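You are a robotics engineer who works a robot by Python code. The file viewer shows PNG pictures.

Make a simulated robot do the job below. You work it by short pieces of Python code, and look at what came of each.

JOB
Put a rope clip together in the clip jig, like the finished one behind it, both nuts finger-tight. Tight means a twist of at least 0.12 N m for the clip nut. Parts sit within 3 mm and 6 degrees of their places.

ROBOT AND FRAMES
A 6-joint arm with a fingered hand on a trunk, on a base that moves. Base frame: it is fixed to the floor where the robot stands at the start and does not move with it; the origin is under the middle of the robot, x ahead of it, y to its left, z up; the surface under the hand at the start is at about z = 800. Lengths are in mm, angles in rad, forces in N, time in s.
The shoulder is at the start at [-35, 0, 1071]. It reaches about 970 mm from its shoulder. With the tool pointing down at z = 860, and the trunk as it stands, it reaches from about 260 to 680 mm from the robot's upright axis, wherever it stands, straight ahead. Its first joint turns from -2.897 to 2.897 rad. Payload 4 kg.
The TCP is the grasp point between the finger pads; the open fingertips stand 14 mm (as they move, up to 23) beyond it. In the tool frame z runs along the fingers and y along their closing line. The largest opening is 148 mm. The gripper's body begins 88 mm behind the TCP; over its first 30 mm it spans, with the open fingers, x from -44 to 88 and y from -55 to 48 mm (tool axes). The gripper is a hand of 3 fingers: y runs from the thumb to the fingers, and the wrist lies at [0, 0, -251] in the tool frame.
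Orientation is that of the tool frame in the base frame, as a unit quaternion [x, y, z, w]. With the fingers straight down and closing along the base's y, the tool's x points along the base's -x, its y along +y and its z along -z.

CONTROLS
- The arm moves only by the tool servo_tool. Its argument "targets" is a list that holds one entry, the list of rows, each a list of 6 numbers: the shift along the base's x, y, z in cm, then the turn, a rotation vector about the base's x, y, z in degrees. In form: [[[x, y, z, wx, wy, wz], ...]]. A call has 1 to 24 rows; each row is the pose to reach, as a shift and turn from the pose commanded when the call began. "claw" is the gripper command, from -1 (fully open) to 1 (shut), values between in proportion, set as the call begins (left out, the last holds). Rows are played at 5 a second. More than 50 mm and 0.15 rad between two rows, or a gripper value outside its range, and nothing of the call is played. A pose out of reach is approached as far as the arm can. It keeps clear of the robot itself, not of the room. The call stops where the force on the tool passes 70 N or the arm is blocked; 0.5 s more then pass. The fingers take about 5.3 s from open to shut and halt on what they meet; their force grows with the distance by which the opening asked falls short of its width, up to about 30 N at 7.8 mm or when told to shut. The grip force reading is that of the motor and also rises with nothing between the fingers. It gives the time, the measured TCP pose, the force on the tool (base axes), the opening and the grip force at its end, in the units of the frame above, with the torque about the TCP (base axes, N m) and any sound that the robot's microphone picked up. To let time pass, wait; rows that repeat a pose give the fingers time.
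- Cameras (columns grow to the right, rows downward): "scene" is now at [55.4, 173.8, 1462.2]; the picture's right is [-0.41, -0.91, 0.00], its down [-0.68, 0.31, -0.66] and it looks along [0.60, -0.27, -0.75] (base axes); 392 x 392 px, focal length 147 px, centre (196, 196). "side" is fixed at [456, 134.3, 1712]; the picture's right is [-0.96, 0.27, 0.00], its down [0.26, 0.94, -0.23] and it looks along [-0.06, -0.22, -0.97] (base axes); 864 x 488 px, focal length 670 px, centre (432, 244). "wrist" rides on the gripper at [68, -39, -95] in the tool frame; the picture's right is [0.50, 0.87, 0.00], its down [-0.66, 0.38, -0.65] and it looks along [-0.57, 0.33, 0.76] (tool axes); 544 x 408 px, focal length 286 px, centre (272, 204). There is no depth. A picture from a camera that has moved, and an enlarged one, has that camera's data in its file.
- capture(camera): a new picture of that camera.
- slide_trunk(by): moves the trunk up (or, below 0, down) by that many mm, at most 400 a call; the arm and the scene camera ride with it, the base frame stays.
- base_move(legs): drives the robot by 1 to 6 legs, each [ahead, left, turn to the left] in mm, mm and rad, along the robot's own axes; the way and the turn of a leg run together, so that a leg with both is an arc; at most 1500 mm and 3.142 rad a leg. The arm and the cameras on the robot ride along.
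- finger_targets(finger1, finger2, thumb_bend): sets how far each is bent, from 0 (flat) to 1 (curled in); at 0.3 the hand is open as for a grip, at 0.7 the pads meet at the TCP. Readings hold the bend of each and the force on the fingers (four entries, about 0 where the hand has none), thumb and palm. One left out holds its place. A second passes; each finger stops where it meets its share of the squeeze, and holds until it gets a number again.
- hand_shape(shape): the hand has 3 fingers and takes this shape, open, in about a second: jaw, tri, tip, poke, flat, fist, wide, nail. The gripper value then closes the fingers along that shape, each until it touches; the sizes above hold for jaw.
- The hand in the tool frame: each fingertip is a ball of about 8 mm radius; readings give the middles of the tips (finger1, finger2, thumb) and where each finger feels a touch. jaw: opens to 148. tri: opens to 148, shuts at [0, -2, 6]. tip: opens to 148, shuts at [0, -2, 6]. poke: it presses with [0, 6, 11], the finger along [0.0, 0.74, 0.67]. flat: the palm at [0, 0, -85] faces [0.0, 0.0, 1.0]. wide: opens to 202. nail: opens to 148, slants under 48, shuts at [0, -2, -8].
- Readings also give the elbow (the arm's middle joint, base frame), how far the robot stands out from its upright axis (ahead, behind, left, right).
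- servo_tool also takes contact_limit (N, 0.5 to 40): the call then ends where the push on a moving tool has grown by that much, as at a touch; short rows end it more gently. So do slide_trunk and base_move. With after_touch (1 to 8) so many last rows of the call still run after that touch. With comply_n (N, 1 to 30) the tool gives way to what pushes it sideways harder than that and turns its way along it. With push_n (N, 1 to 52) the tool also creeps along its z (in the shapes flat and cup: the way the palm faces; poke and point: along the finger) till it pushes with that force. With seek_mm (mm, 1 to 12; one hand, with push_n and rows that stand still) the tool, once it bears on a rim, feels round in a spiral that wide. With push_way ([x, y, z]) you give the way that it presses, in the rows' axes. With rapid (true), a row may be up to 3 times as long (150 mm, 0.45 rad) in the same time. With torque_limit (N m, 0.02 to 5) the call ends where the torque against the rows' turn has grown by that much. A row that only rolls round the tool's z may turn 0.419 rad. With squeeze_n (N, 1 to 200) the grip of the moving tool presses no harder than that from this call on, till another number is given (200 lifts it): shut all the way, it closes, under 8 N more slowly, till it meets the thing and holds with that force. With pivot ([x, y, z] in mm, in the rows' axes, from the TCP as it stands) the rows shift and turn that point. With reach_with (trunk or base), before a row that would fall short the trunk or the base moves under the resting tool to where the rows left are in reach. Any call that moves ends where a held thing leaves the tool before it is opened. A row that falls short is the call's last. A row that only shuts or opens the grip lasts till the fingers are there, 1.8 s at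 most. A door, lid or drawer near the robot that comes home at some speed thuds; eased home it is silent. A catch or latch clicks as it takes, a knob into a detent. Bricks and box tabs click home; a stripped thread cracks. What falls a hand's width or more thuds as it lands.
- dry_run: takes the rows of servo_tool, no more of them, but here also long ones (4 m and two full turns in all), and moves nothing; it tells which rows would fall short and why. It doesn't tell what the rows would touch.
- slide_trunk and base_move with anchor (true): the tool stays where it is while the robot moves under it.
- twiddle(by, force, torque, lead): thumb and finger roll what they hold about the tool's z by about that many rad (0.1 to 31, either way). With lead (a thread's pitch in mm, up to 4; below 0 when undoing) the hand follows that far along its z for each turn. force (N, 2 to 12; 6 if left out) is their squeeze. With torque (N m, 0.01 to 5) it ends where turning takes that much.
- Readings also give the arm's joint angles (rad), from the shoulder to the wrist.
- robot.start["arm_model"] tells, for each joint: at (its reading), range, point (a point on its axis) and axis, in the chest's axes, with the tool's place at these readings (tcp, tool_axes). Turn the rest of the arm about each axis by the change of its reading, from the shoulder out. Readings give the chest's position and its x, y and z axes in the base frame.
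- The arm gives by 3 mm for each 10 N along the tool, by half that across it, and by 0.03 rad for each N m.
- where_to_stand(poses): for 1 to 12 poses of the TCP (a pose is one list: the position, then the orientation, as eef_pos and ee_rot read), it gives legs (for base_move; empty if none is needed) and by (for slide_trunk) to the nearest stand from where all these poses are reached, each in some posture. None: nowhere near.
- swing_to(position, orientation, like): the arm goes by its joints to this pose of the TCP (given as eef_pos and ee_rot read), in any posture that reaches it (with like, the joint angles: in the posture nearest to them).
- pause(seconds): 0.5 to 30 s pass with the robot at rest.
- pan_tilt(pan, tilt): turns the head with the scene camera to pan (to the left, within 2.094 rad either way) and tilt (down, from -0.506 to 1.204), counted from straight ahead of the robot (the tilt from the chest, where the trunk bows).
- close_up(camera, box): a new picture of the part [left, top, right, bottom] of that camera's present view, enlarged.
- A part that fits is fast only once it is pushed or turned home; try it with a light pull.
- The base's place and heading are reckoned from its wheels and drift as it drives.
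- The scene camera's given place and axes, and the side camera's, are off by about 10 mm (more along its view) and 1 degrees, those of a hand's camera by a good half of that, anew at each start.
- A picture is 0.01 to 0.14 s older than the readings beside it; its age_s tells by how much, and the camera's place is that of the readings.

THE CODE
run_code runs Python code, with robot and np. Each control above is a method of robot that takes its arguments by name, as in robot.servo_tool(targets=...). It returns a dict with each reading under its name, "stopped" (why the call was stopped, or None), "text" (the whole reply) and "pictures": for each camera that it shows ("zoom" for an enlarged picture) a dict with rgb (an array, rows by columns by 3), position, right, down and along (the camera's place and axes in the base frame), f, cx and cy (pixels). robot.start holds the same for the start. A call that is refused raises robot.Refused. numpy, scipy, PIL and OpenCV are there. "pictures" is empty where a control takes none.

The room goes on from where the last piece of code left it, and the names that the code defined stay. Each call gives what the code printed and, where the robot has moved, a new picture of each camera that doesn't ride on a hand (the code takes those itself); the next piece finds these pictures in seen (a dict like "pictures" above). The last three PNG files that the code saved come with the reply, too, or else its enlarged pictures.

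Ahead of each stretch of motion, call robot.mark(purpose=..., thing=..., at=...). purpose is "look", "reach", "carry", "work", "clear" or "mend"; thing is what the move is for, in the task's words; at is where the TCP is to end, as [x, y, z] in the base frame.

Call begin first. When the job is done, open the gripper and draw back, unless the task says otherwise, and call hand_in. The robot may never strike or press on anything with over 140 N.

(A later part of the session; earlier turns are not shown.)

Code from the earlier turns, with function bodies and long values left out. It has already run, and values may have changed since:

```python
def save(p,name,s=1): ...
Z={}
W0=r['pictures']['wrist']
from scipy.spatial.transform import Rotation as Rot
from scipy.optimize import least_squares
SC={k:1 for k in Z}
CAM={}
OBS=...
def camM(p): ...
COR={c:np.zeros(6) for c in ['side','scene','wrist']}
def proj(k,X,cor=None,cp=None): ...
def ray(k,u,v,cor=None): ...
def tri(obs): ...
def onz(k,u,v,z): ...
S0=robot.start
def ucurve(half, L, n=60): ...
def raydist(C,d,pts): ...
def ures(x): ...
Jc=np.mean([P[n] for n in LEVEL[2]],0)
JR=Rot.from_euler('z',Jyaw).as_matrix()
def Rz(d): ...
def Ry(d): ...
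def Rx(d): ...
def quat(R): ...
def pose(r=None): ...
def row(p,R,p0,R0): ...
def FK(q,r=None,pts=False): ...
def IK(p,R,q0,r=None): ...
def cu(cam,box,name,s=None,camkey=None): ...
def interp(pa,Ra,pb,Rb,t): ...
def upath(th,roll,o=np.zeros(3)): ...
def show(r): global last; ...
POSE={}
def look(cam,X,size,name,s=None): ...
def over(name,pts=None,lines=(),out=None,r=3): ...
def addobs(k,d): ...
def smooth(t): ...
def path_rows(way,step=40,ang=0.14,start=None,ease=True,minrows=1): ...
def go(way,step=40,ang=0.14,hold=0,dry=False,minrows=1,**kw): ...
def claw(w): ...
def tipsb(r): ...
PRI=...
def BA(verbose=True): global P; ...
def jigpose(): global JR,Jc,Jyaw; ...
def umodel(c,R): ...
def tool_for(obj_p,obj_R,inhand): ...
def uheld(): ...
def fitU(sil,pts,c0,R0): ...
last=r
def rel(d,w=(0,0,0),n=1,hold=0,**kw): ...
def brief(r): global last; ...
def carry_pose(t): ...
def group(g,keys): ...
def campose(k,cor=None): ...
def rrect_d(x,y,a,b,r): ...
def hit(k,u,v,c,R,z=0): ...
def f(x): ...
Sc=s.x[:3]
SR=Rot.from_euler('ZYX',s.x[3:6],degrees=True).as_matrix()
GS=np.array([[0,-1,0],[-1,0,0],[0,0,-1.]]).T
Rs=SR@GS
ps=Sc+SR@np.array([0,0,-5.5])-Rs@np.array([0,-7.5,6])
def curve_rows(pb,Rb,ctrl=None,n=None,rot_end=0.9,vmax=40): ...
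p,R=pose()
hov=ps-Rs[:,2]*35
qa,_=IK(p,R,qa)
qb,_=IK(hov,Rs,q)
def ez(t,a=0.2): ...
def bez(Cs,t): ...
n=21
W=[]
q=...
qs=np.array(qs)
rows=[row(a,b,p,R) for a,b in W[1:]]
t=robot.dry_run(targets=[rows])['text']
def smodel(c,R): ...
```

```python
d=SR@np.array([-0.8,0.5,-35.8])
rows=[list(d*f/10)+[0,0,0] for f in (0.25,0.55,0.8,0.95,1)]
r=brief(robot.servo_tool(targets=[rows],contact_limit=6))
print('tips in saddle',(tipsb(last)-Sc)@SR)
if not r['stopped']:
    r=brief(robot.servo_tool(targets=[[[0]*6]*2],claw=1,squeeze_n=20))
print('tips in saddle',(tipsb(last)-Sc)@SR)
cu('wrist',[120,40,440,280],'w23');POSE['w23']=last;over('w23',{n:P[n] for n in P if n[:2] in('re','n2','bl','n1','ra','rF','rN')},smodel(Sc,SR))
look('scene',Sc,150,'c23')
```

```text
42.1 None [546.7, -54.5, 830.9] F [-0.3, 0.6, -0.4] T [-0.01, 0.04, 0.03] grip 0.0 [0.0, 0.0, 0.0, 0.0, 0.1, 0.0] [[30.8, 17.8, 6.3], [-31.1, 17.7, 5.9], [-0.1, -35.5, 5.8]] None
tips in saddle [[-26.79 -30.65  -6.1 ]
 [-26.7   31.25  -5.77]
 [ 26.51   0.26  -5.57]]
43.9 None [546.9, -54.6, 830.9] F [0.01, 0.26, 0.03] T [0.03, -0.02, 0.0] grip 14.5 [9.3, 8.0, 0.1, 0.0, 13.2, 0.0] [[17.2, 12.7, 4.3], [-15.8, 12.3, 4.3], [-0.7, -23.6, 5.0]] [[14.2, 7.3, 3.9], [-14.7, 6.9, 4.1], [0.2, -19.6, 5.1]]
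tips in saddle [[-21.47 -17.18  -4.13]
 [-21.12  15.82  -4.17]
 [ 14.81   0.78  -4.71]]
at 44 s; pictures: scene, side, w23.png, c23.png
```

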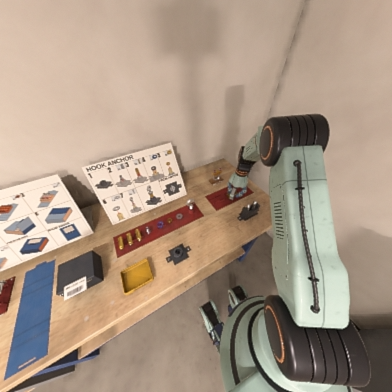

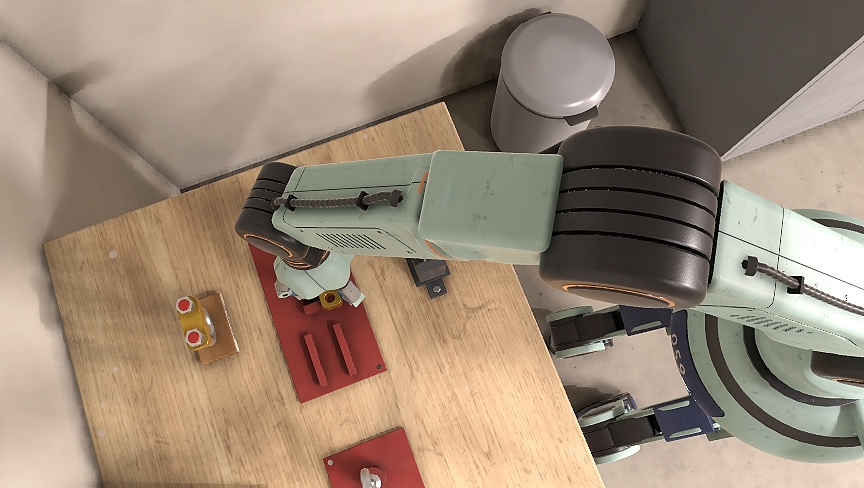

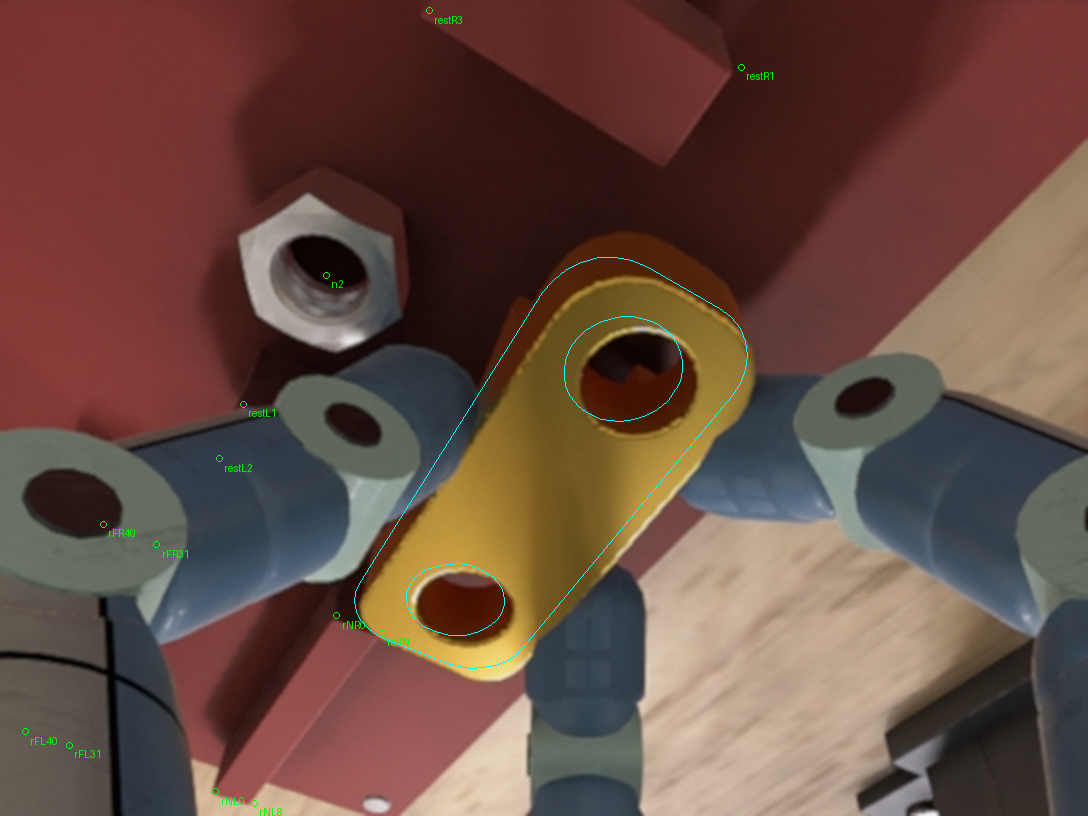

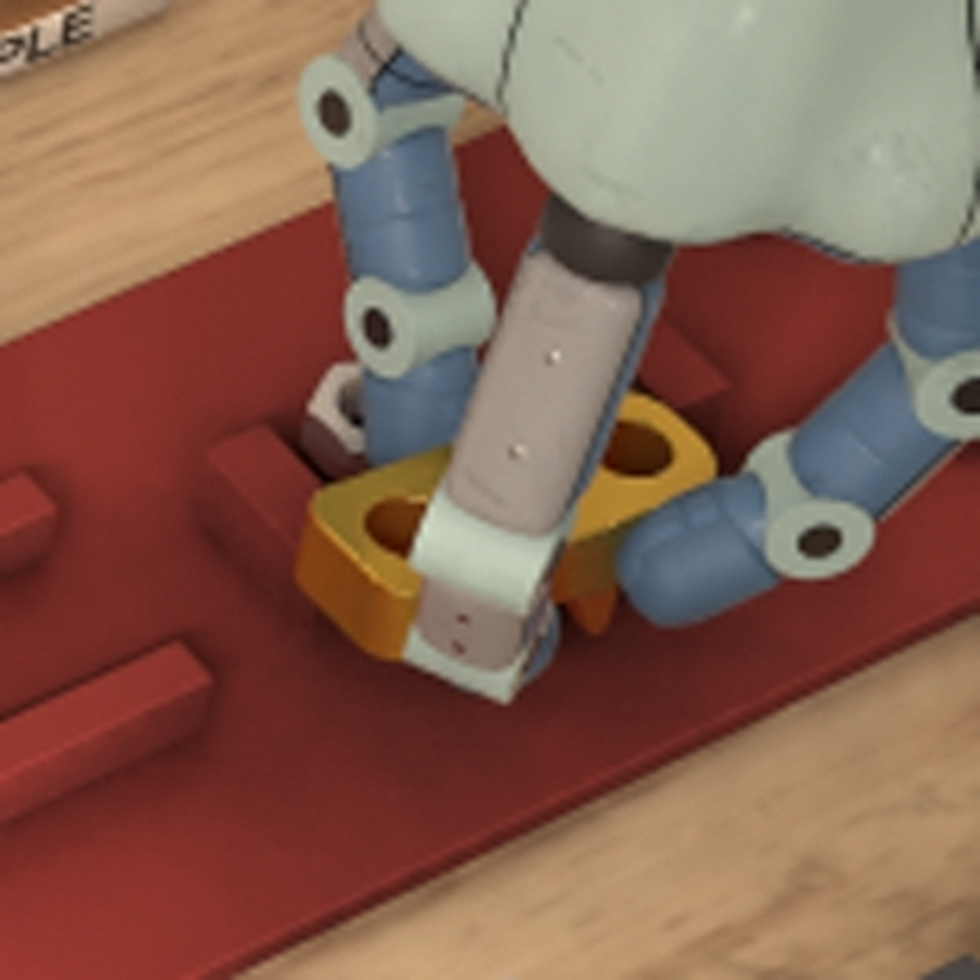

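```python
LC=(P['LL']+P['LR'])/2
robot.mark(purpose='carry',thing='saddle',at=[LC[0]-6,LC[1],881])
r=brief(robot.servo_tool(targets=[[[0,0,.3,0,0,0],[0,0,.9,0,0,0],[0,0,1.6,0,0,0]]],squeeze_n=20))
cu('wrist',[190,80,390,230+22],'w24');POSE['w24']=last
look('scene',Sc+[0,0,10],150,'c24')
```

```text
45.0 None [545.7, -54.2, 846.9] F [0.0, -0.9, -1.8] T [0.0, -0.01, 0.02] grip 19.9 [13.0, 10.9, 0.1, 0.0, 18.8, 0.1] [[17.2, 10.8, 3.6], [-16.1, 11.1, 2.8], [-0.7, -23.6, 5.0]] [[14.5, 6.6, 4.1], [-12.3, 6.9, 4.5], [0.2, -19.6, 4.6]]
at 45 s; pictures: scene, side, w24.png, c24.png
```

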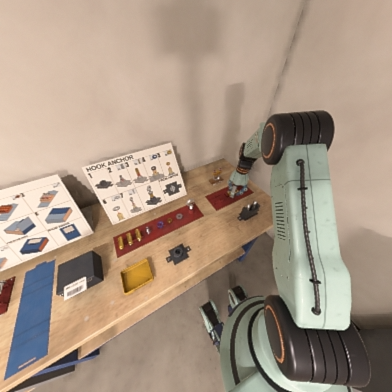

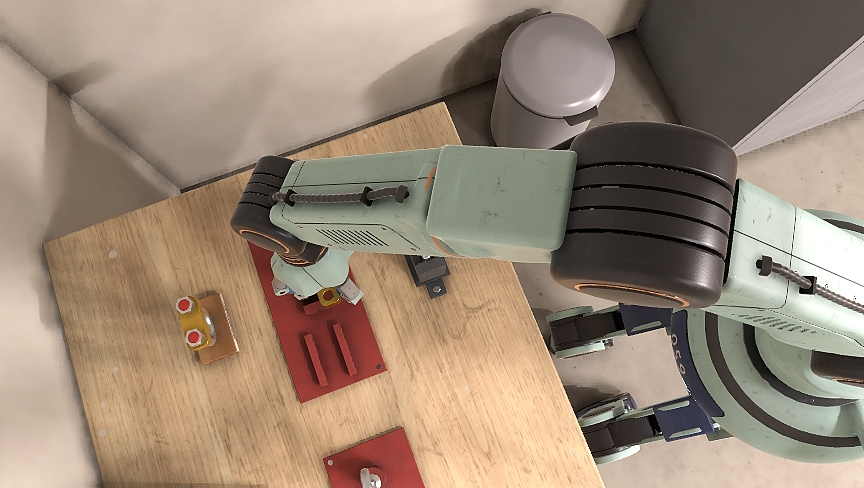

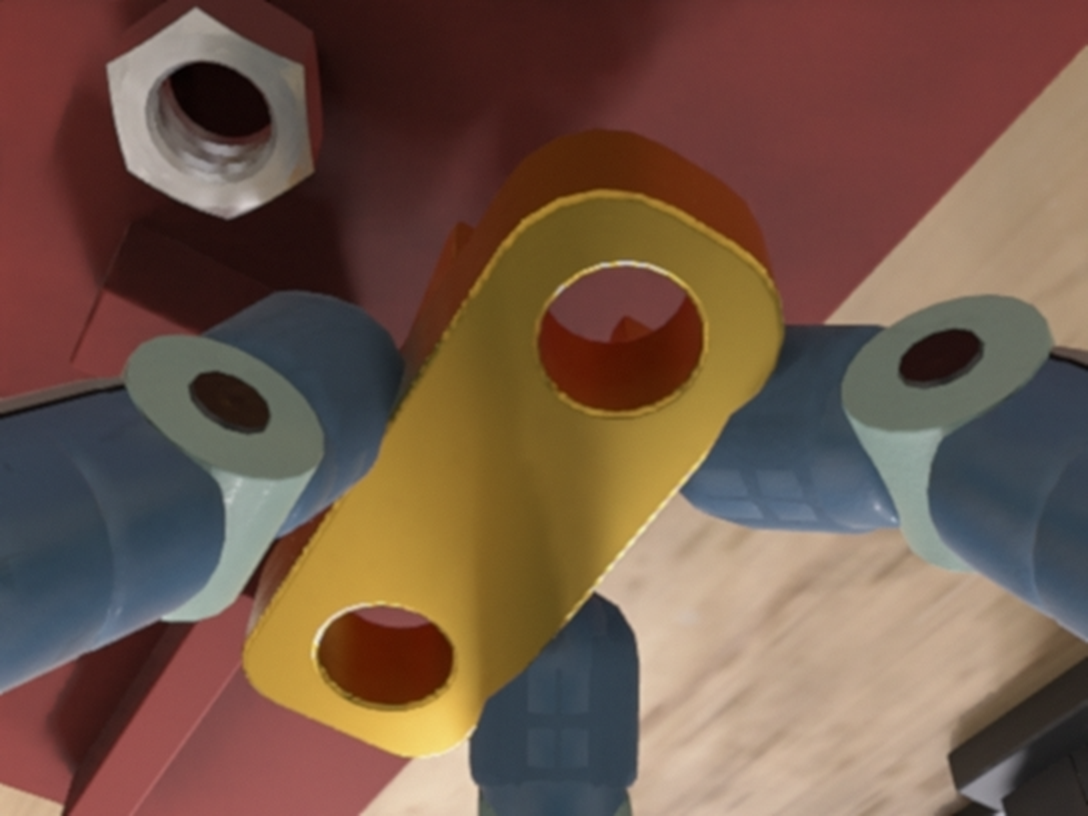

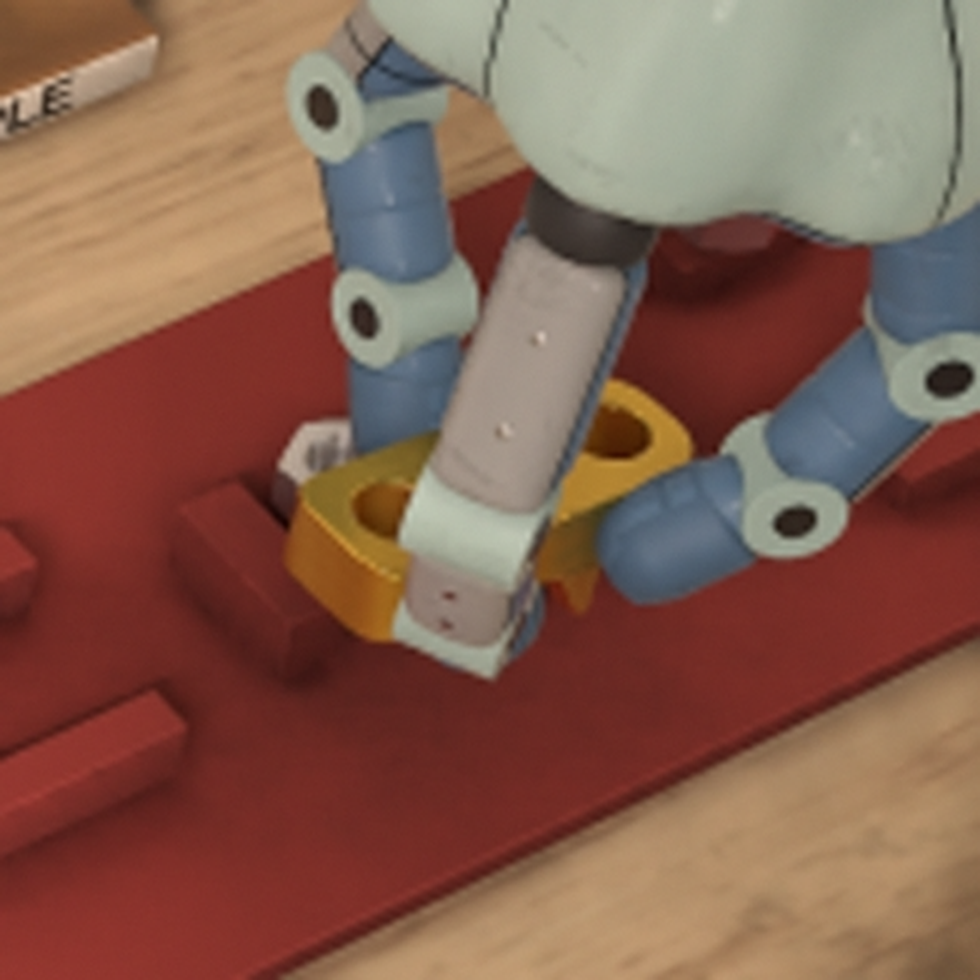

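```python
def fitS(k,E,H,HB,B,c0,R0):
    def f(x):
        R=Rot.from_rotvec(x[3:6]).as_matrix()@R0;c=x[:3];r=[]
        for u,v in E: h=hit(k,u,v,c,R);r.append(rrect_d(h[0],h[1],13.06+x[6],32.85+x[7],8.17))
        for u,v in B: h=hit(k,u,v,c,R,-13.45-x[9]);r.append(rrect_d(h[0],h[1],13.06+x[6],32.85+x[7],8.17))
        for u,v in H: h=hit(k,u,v,c,R);r.append(np.hypot(h[0],abs(h[1])-21)-6.87-x[8])
        for u,v in HB: h=hit(k,u,v,c,R,-13.45-x[9]);r.append(np.hypot(h[0],abs(h[1])-21)-6.87-x[8])
        return np.r_[r,x[6:]*0.7]
    s=least_squares(f,np.r_[c0,np.zeros(7)],x_scale=[1,1,1,.02,.02,.02,1,1,1,1],loss='soft_l1',f_scale=0.2);print('rms',s.fun.std(),s.x[6:])
    return s.x[:3],Rot.from_rotvec(s.x[3:6]).as_matrix()@R0
E=[(500,245),(440,338),(400,408),(310,545),(262,625),(245,665),(275,706),(340,733),(415,757),(465,738),(600,582),(670,497),(765,385),(783,325),(760,265),(700,222),(620,190),(550,203)]
H=[(535,340),(708,338),(625,262),(618,418),(560,287),(685,288),(558,393),(680,393),(314,655),(456,657),(383,603),(387,710)]
HB=[(560,322),(590,339),(660,328),(683,303),(360,617),(392,627),(420,624)]
B=[(520,165),(560,138),(605,129),(660,146),(720,183)]
c,Rr=fitS('w24',E,H,HB,B,Sc+[-2,0,16],SR)
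p,R=pose();St=(R.T@(c-p),R.T@Rr);print(St[0],Rot.from_matrix(GS@St[1]).as_rotvec(degrees=True))
# legs' frame: z along the legs
ly=P['LL']-P['LR'];ly/=np.linalg.norm(ly);lz=LC-np.array([*Jc[:2],826]);lz-=ly*(lz@ly);lz/=np.linalg.norm(lz);LRm=np.c_[np.cross(ly,lz),ly,lz]
print(Rot.from_matrix(JR.T@LRm).as_rotvec(degrees=True))
LRh=interp(LC,JR,LC,LRm,0.5)[1]
ph,Rh=tool_for(LC+[0,0,13.5+18],LRh,St);print(ph)
rows=curve_rows(ph,Rh,[p+[0,0,75],ph+[45,0,30]],n=11,vmax=30)
print(np.array([p+10*np.array(x[:3]) for x in rows]))
t=robot.dry_run(targets=[rows])['text'];print(t)
```

```text
rms 0.20767832888377968 [-0.34 -0.06  0.28  0.17]
[ 0.62 -7.75 -0.11] [ 0.38  4.26 -0.48]
[-0.94  1.94  0.08]
[411.91 -67.86 922.69]
[[545.55 -54.22 852.24]
 [543.35 -54.56 867.33]
 [535.31 -55.74 887.92]
 [522.09 -57.59 905.47]
 [505.15 -59.84 918.98]
 [485.75 -62.22 928.29]
 [465.14 -64.47 933.24]
 [444.59 -66.33 933.68]
 [426.02 -67.51 929.68]
 [415.24 -67.84 924.75]
 [411.91 -67.86 922.69]]
every row is in reach
fingertips at the last pose, as now bent (base frame): [[404.0, -86.0, 918.0], [401.0, -53.0, 919.0], [437.0, -65.0, 919.0]]
at 45 s; pictures: scene, side
```

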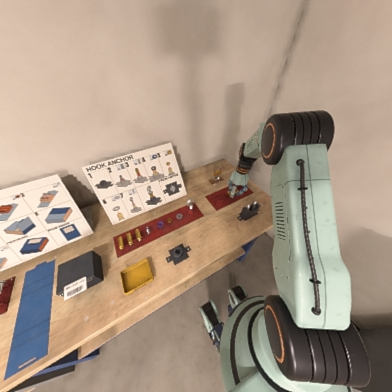

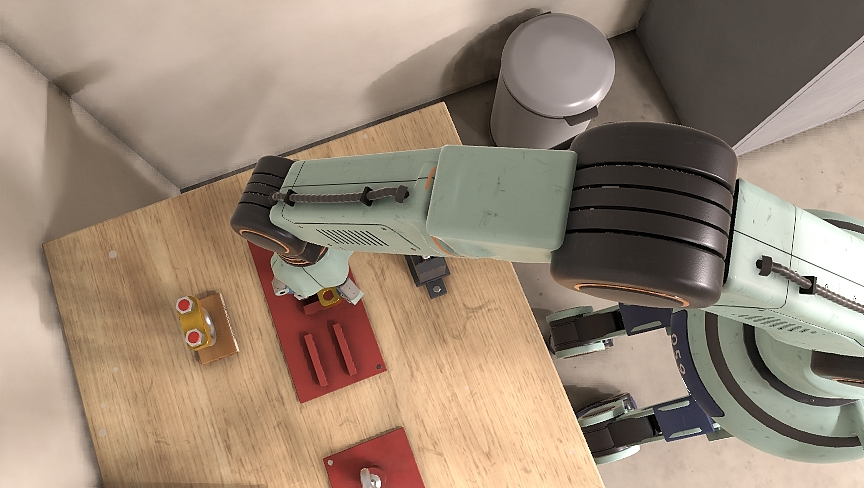

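```python
r=brief(robot.servo_tool(targets=[rows],squeeze_n=20))
def sheld():
    p,R=pose();return p+R@St[0],R@St[1]
def circ(c,r,R=np.eye(3)):
    a=np.linspace(0,2*np.pi,40);return np.c_[r*np.cos(a),r*np.sin(a),0*a]@R.T+c
cu('wrist',[150,20,410,215+40],'w25');POSE['w25']=last;over('w25',{n:P[n] for n in P if n[0] in 'jwbL'},smodel(*sheld()),out='w25o.png')
look('scene',LC,150,'c25');over('c25',{n:P[n] for n in P if n[0] in 'jwbL'},smodel(*sheld()))
```

```text
47.7 None [413.5, -68.9, 923.2] F [0.1, 0.0, -0.5] T [0.02, 0.04, -0.02] grip 19.8 [15.5, 12.7, 0.0, 0.0, 23.1, 0.0] [[17.2, 10.8, 3.6], [-15.8, 10.2, 3.9], [-0.7, -23.6, 5.0]] [[13.4, 7.1, 3.7], [-13.2, 7.1, 4.2], [-0.1, -19.1, 4.7]]
at 48 s; pictures: scene, side, w25.png, w25o.png, c25.png
```

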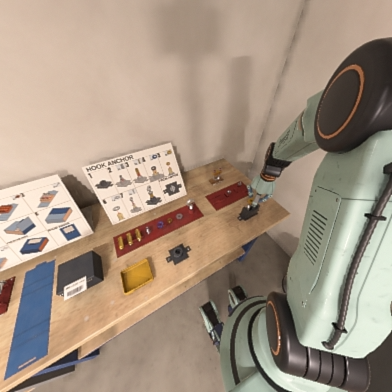

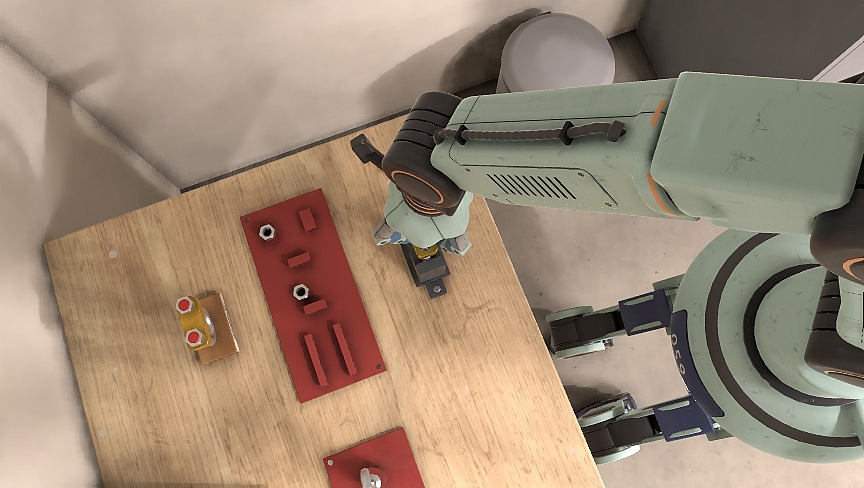

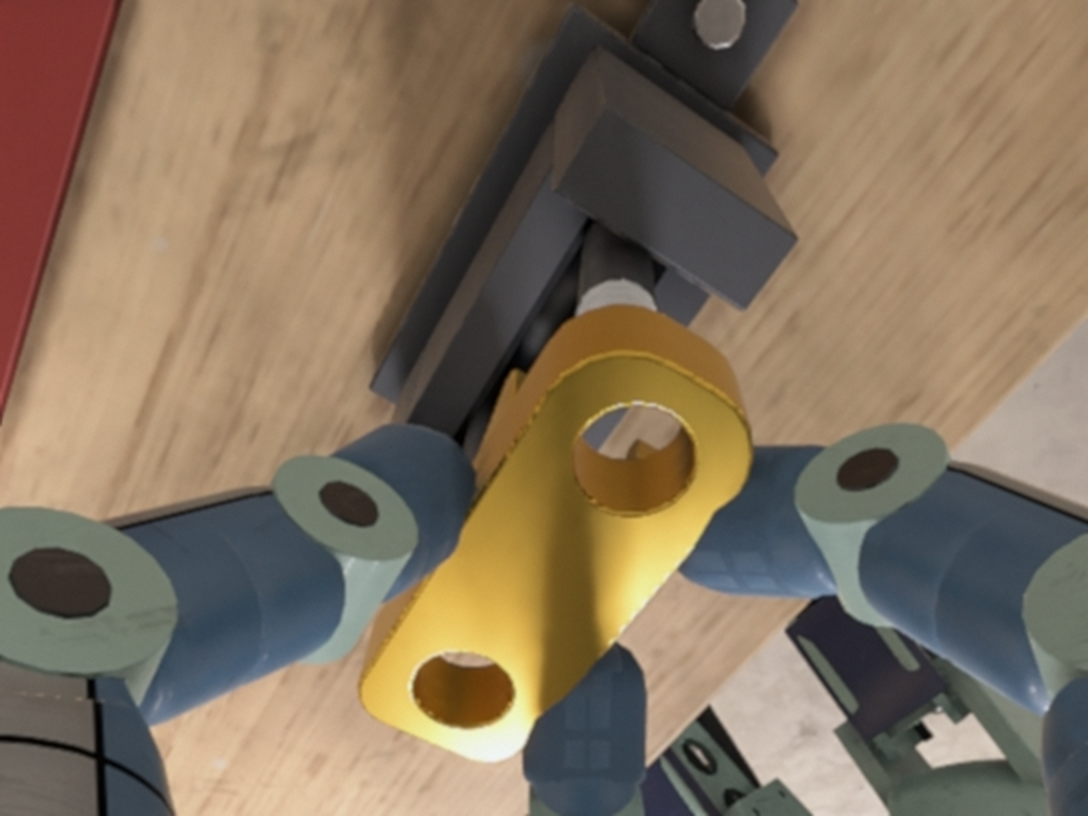

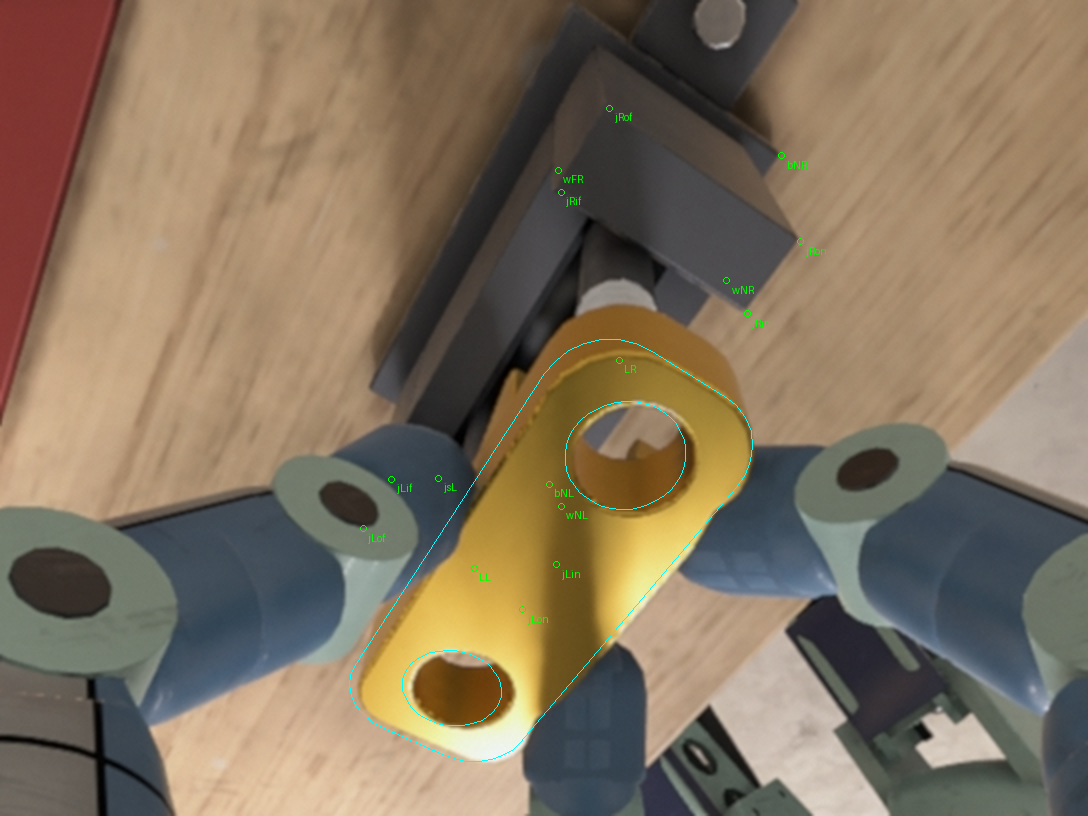

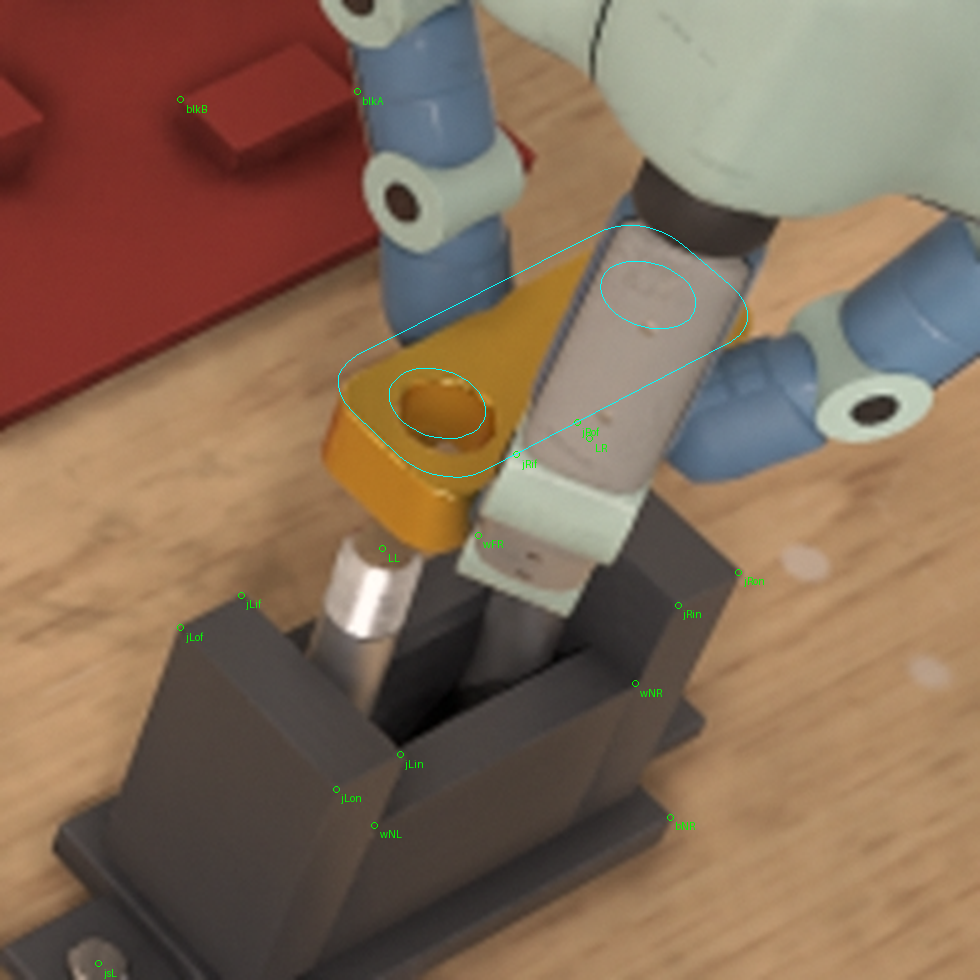

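```python
def local(g,keys,obs):
    """fit this pose's small camera error to known points"""
    group(g,keys)
    def f(x):
        COR[g]=x;r=[]
        for k,n,u,v in obs:
            dz=(P[n]-Z[k]['position'])@Z[k]['along'];r+=list((proj(k,P[n])-[u,v])/SC[k]/Z[k]['f']*dz/0.25)
        return np.r_[r,x/PRI[g]]
    s=least_squares(f,np.zeros(6),x_scale=PRI[g]);COR[g]=s.x;print(g,s.x[:3],np.degrees(s.x[3:]),'res',s.fun[:-6].std()*0.25)
local('g25',['w25','w25b'],[('w25','jRof',607,110),('w25','jRon',796,239),('w25','jRin',744,309),('w25','jRif',555,190),('w25','bNR',777,153)])
cu('wrist',[190,80,390,252],'w25b')
cu('side',[350,215,494,296],'s25');over('s25',{n:P[n] for n in P if n[0] in 'jwbL'},smodel(*sheld()))
look('scene',LC+[0,10,10],100,'c25b')
```

```text
g25 [-0.33 -0.28  0.67] [-0.01  0.09 -0.03] res 0.23842927897768412
at 48 s; pictures: w25b.png, s25.png, c25b.png
```

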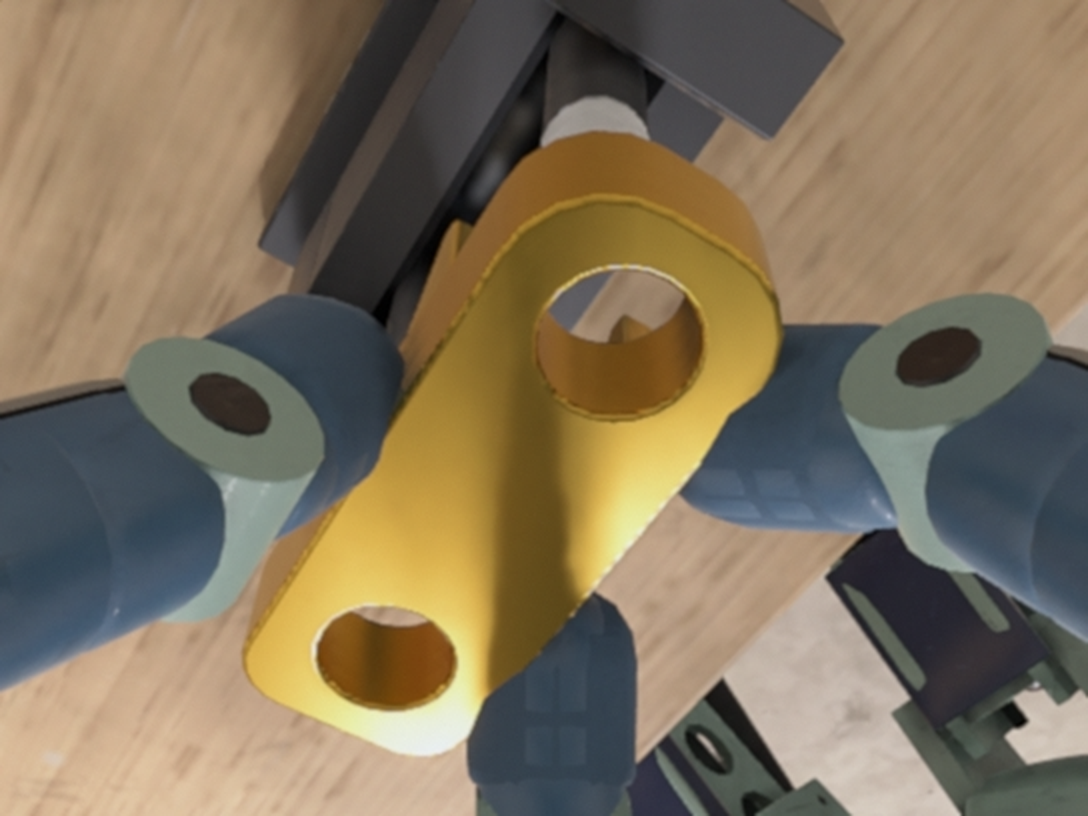

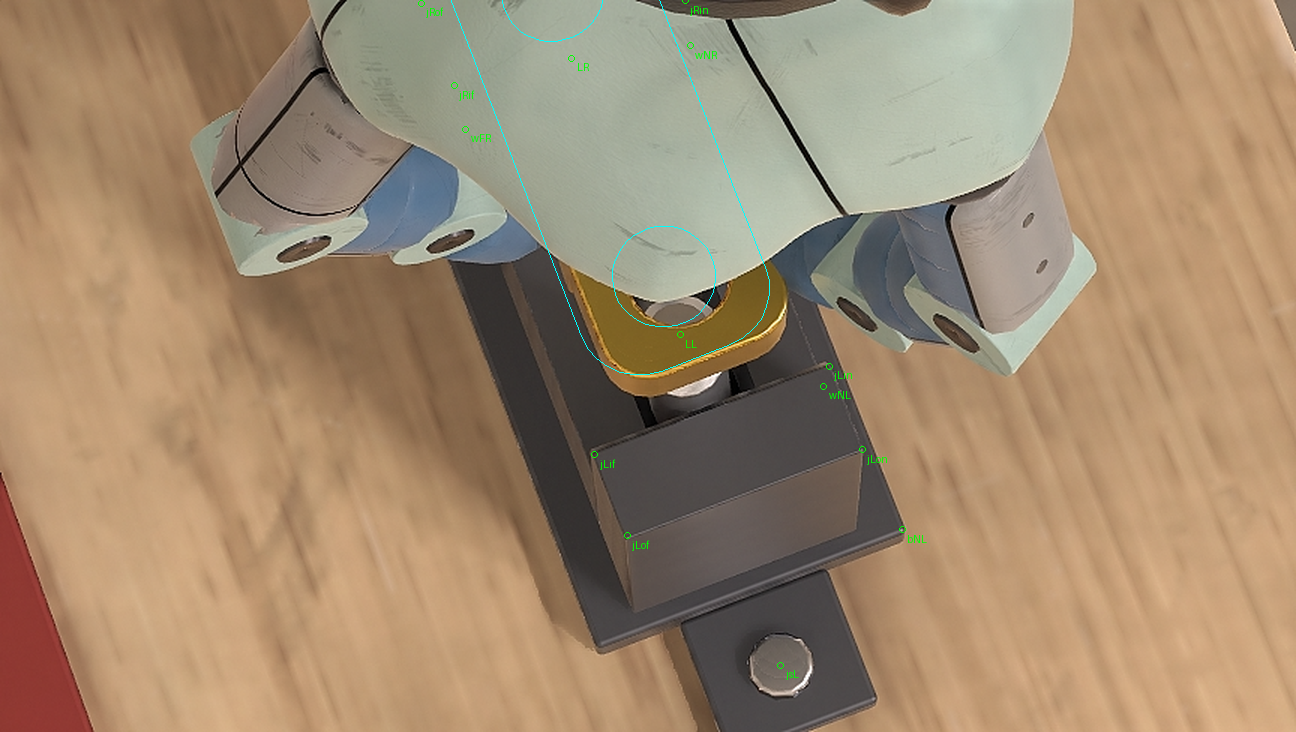

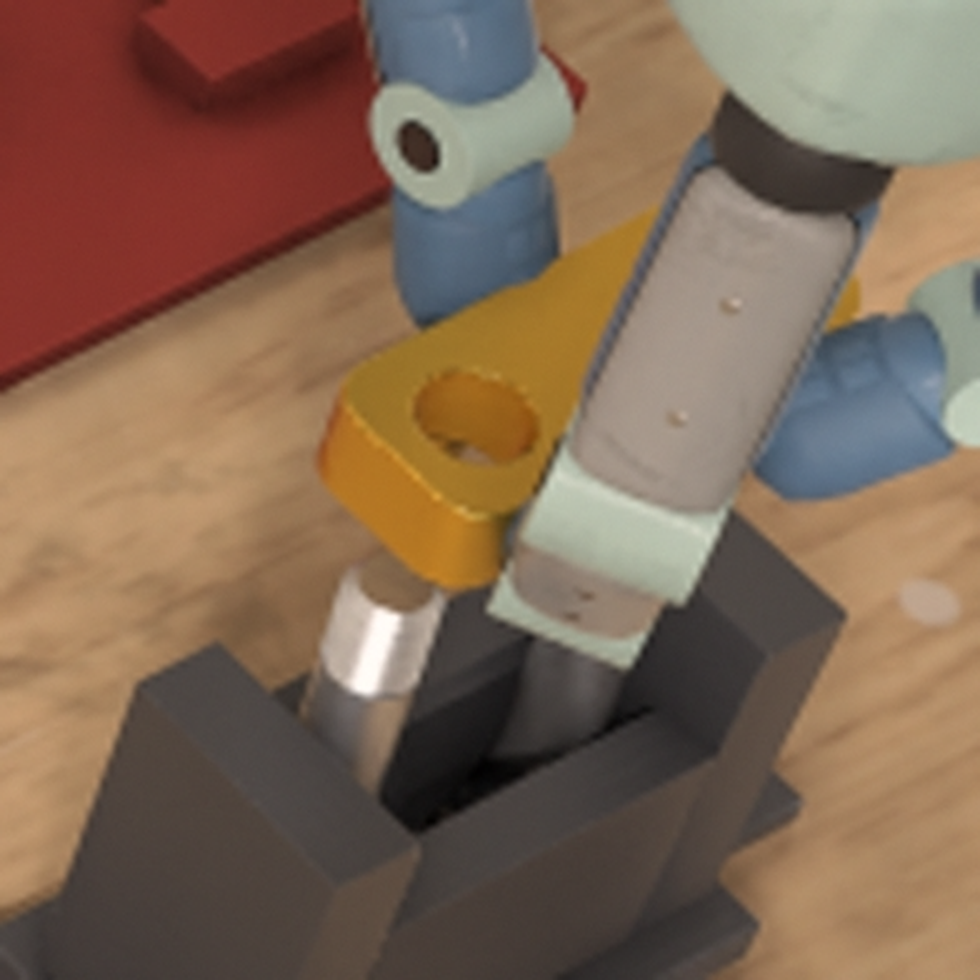

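```python
def sh(L): return [(u+(-2 if v<450 else 1),v+(3 if v<450 else 1)) for u,v in L]
c,Rr=fitS('w25b',sh(E),sh(H),sh(HB),sh(B),*sheld())
print('centre',c,'rot vs jig',Rot.from_matrix(JR.T@Rr).as_rotvec(degrees=True))
for sy,n in ((21,'LL'),(-21,'LR')): print(n,'hole bottom - leg',(c+Rr@np.array([0,sy,-13.5])-P[n])@JR)
hl=c+Rr@np.array([0,21,0]);print(proj('s25',hl),proj('c25b',hl))
X=tri([('s25',680,277),('c25b',476,416),('w25b',386,657)]);print('tri',X,X-hl)
for k in ['w22','w23','w24','w25']:
    p_,R_=pose(POSE[k]);print(k,(Z[k]['position']-p_)@R_)
print((W0['position']-np.array(S0['eef_pos']))@pose(S0)[1], pose(S0)[1].T@camM(W0))
```

```text
rms 0.20999621082553804 [-0.24  0.    0.34  0.2 ]
centre [419.19 -68.7  923.52] rot vs jig [-0.25  0.93  0.43]
LL hole bottom - leg [-0.93 -1.16 18.52]
LR hole bottom - leg [-0.68 -0.97 18.01]
[679.83 272.45] [475.14 414.48]
tri [416.95 -47.72 922.98] [-0.01  0.09 -0.45]
w22 [ 67.4  -38.75 -93.35]
w23 [ 65.97 -39.85 -92.17]
w24 [ 67.11 -40.28 -92.81]
w25 [ 67.29 -39.21 -92.28]
[ 68.12 -39.92 -93.82] [[ 0.5  -0.66 -0.56]
 [ 0.86  0.38  0.33]
 [-0.   -0.65  0.76]]
at 48 s; pictures: none, as the robot has not moved
```

```python
pts=[(0.3,0.4,-5),(0.6,0.8,-10),(0.6,0.8,-14),(0.6,0.8,-17),(0.6,0.8,-20),(0.5,0.7,-24),(0.3,0.5,-29),(0,0.3,-34),(-0.3,0.1,-38),(-0.5,0,-41),(-0.6,0,-43),(-0.6,0,-44.5),(-0.6,0,-46)]
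rows=[list(JR@np.array(d)/10)+[0,0,0] for d in pts]
r=brief(robot.servo_tool(targets=[rows],contact_limit=5,squeeze_n=20))
cu('wrist',[150,20,410,255],'w26');POSE['w26']=last;over('w26',{n:P[n] for n in P if n[0] in 'jwbL'})
look('scene',LC+[0,0,-15],130,'c26')
```

```text
50.9 stopped in row 13: the force on the tool changed by as much as was asked; the commanded pose now lies on the row's line, as far along as the tool got [413.6, -69.5, 881.4] F [0.1, 0.3, 0.0] T [0.08, 0.0, 0.0] grip 20.2 [16.0, 12.7, 0.0, 0.0, 24.9, 0.0] [[17.2, 10.8, 3.6], [-15.8, 9.7, 4.2], [-0.7, -23.6, 5.0]] [[14.0, 6.3, 3.3], [-14.1, 6.4, 4.2], [0.4, -19.9, 5.9]]
at 51 s; pictures: scene, side, w26.png, c26.png
```

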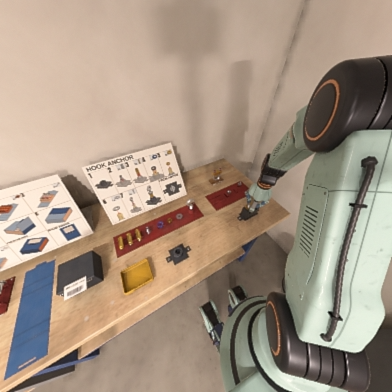

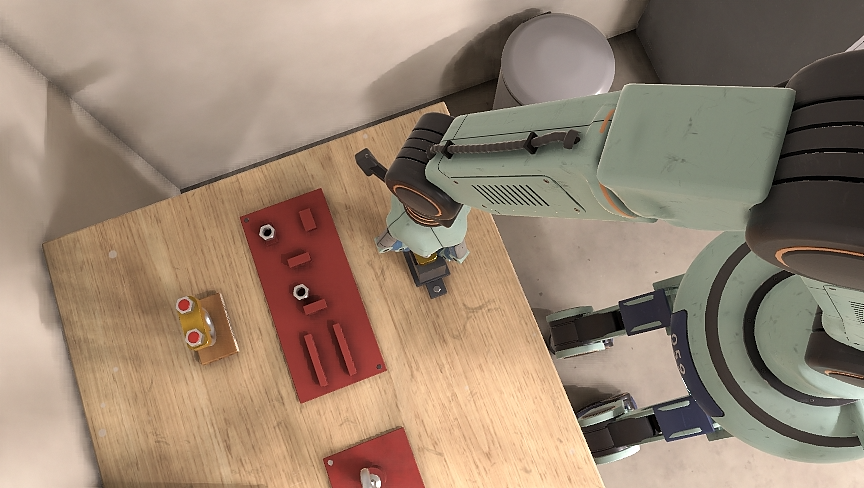

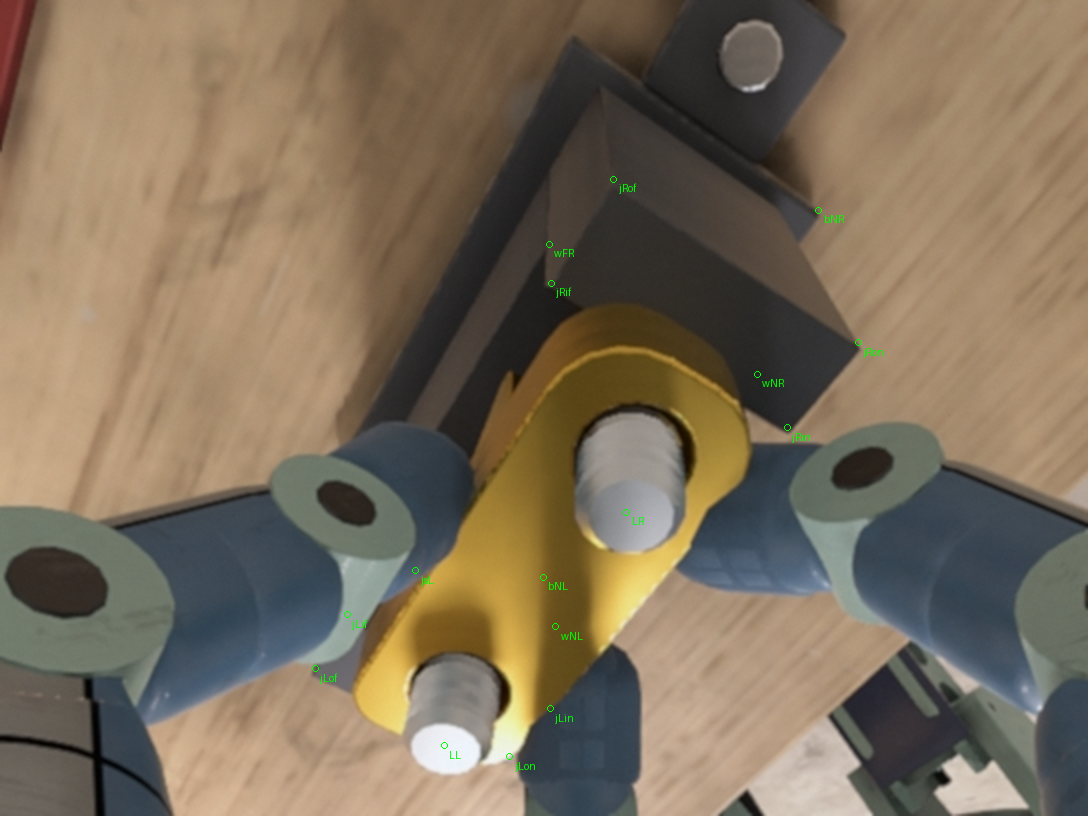

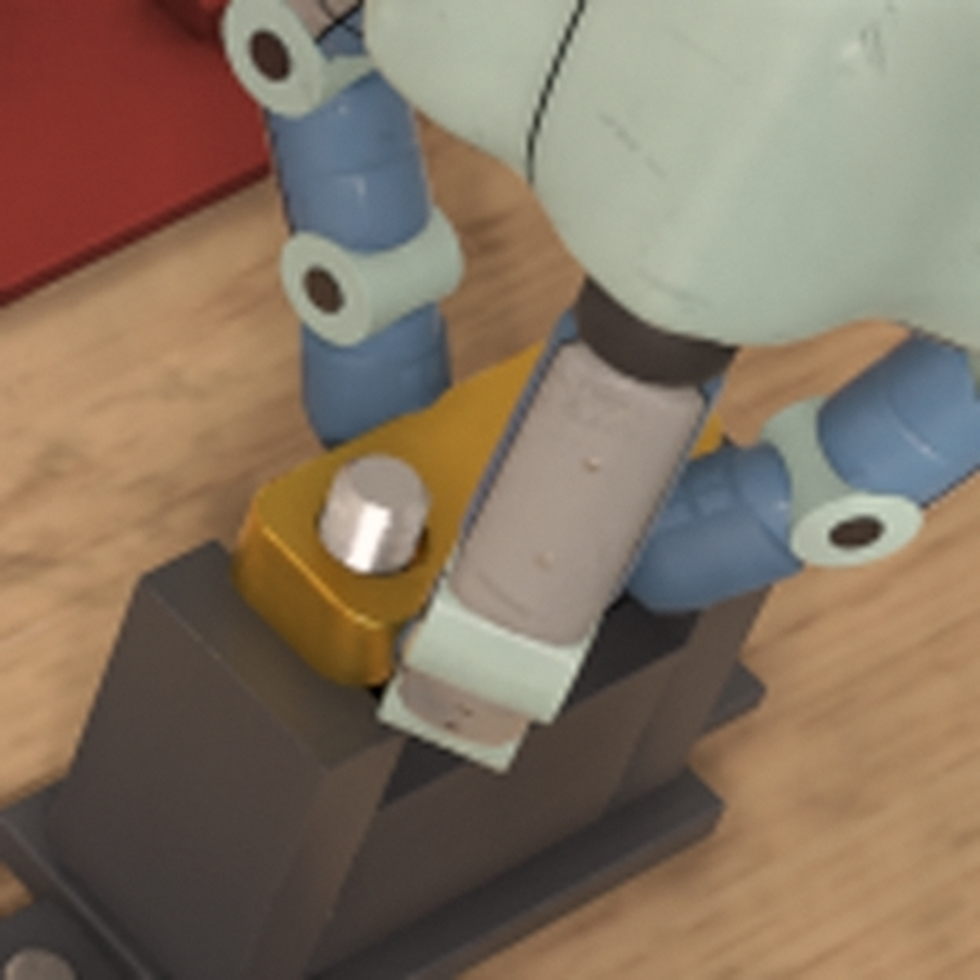

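```python
for k in POSE:
    if CAM[k]=='wrist':
        p_,R_=pose(POSE[k]);o=(Z[k]['position']-p_)@R_;print(k,o,R_@(o-[68,-39,-95]))
robot.mark(purpose='clear',thing='saddle',at=[413,-69,915])
r=brief(robot.hand_shape(shape='tip'));print(r['joint angles'],r['gripper_width'])
cu('wrist',[150,20,430,290],'w27');POSE['w27']=last;over('w27',{n:P[n] for n in P if n[0] in 'jwbL'})
look('scene',LC+[0,0,-15],130,'c27')
cu('side',[225,215,369,310],'s27')
```

```text
w1 [ 68.07 -41.13 -93.7 ] [-0.06 -2.13 -1.3 ]
w1_u [ 68.07 -41.13 -93.7 ] [-0.06 -2.13 -1.3 ]
w2 [ 66.82 -38.6  -92.57] [-1.92 -0.37 -1.91]
w2_tips [ 66.82 -38.6  -92.57] [-1.92 -0.37 -1.91]
w3_u [ 66.9  -38.27 -92.57] [-1.82 -0.7  -1.96]
w3 [ 66.9  -38.27 -92.57] [-1.82 -0.7  -1.96]
w3_j [ 66.9  -38.27 -92.57] [-1.82 -0.7  -1.96]
w4 [ 68.91 -38.45 -93.36] [ 0.35 -0.52 -1.85]
w5 [ 68.93 -38.35 -93.37] [ 0.38 -0.63 -1.85]
w6 [ 69.41 -38.1  -93.44] [ 0.88 -0.83 -1.95]
w9 [ 67.3  -36.21 -92.61] [-0.91 -2.77 -2.35]
w10 [ 67.23 -38.72 -91.13] [-0.91 -0.27 -3.85]
w11 [ 68.21 -37.55 -93.65] [ 0.09 -1.47 -1.35]
w12 [ 68.9  -38.11 -93.01] [ 0.78 -0.94 -2.01]
w13 [ 66.13 -39.32 -93.58] [-1.91  0.4  -1.36]
w14 [ 68.76 -38.68 -93.27] [ 0.69 -0.37 -1.75]
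w15 [ 67.01 -39.8  -93.23] [-1.01  0.83 -1.75]
w16 [ 65.88 -38.   -95.42] [-1.03 -0.89 -1.96]
w17 [ 65.88 -38.   -95.42] [-1.03 -0.89 -1.96]
w17b [ 65.88 -38.   -95.42] [-1.03 -0.89 -1.96]
w18 [ 64.93 -38.53 -93.94] [ 0.24 -0.44 -3.25]
w20 [ 65.43 -37.23 -94.28] [-0.08 -1.73 -2.7 ]
w21 [ 65.43 -37.23 -94.28] [-0.08 -1.73 -2.7 ]
w21s [ 65.43 -37.23 -94.28] [-0.08 -1.73 -2.7 ]
w22 [ 67.4  -38.75 -93.35] [-0.32  0.74 -1.58]
w23 [ 65.97 -39.85 -92.17] [ 0.63  2.4  -2.59]
w24 [ 67.11 -40.28 -92.81] [ 1.18  1.24 -2.08]
w25 [ 67.29 -39.21 -92.28] [ 0.29  0.71 -2.72]
w26 [ 66.86 -38.04 -92.15] [-0.91  1.01 -2.92]
51.8 None [415.5, -63.1, 885.0] F [4.0, 14.4, 14.3] T [-0.25, 0.03, 0.02] grip 0.1 [20.0, 0.0, 0.0, 0.0, 0.1, 0.0] [[28.4, 16.8, 10.4], [-64.3, 37.3, 7.8], [-0.1, -79.1, 7.0]] [[34.5, 14.3, 16.4], None, None]
[0.592, 0.33, 0.0, 2.021, 0.211, 0.604, 2.281] 105.3
at 52 s; pictures: scene, side, w27.png, c27.png, s27.png
```

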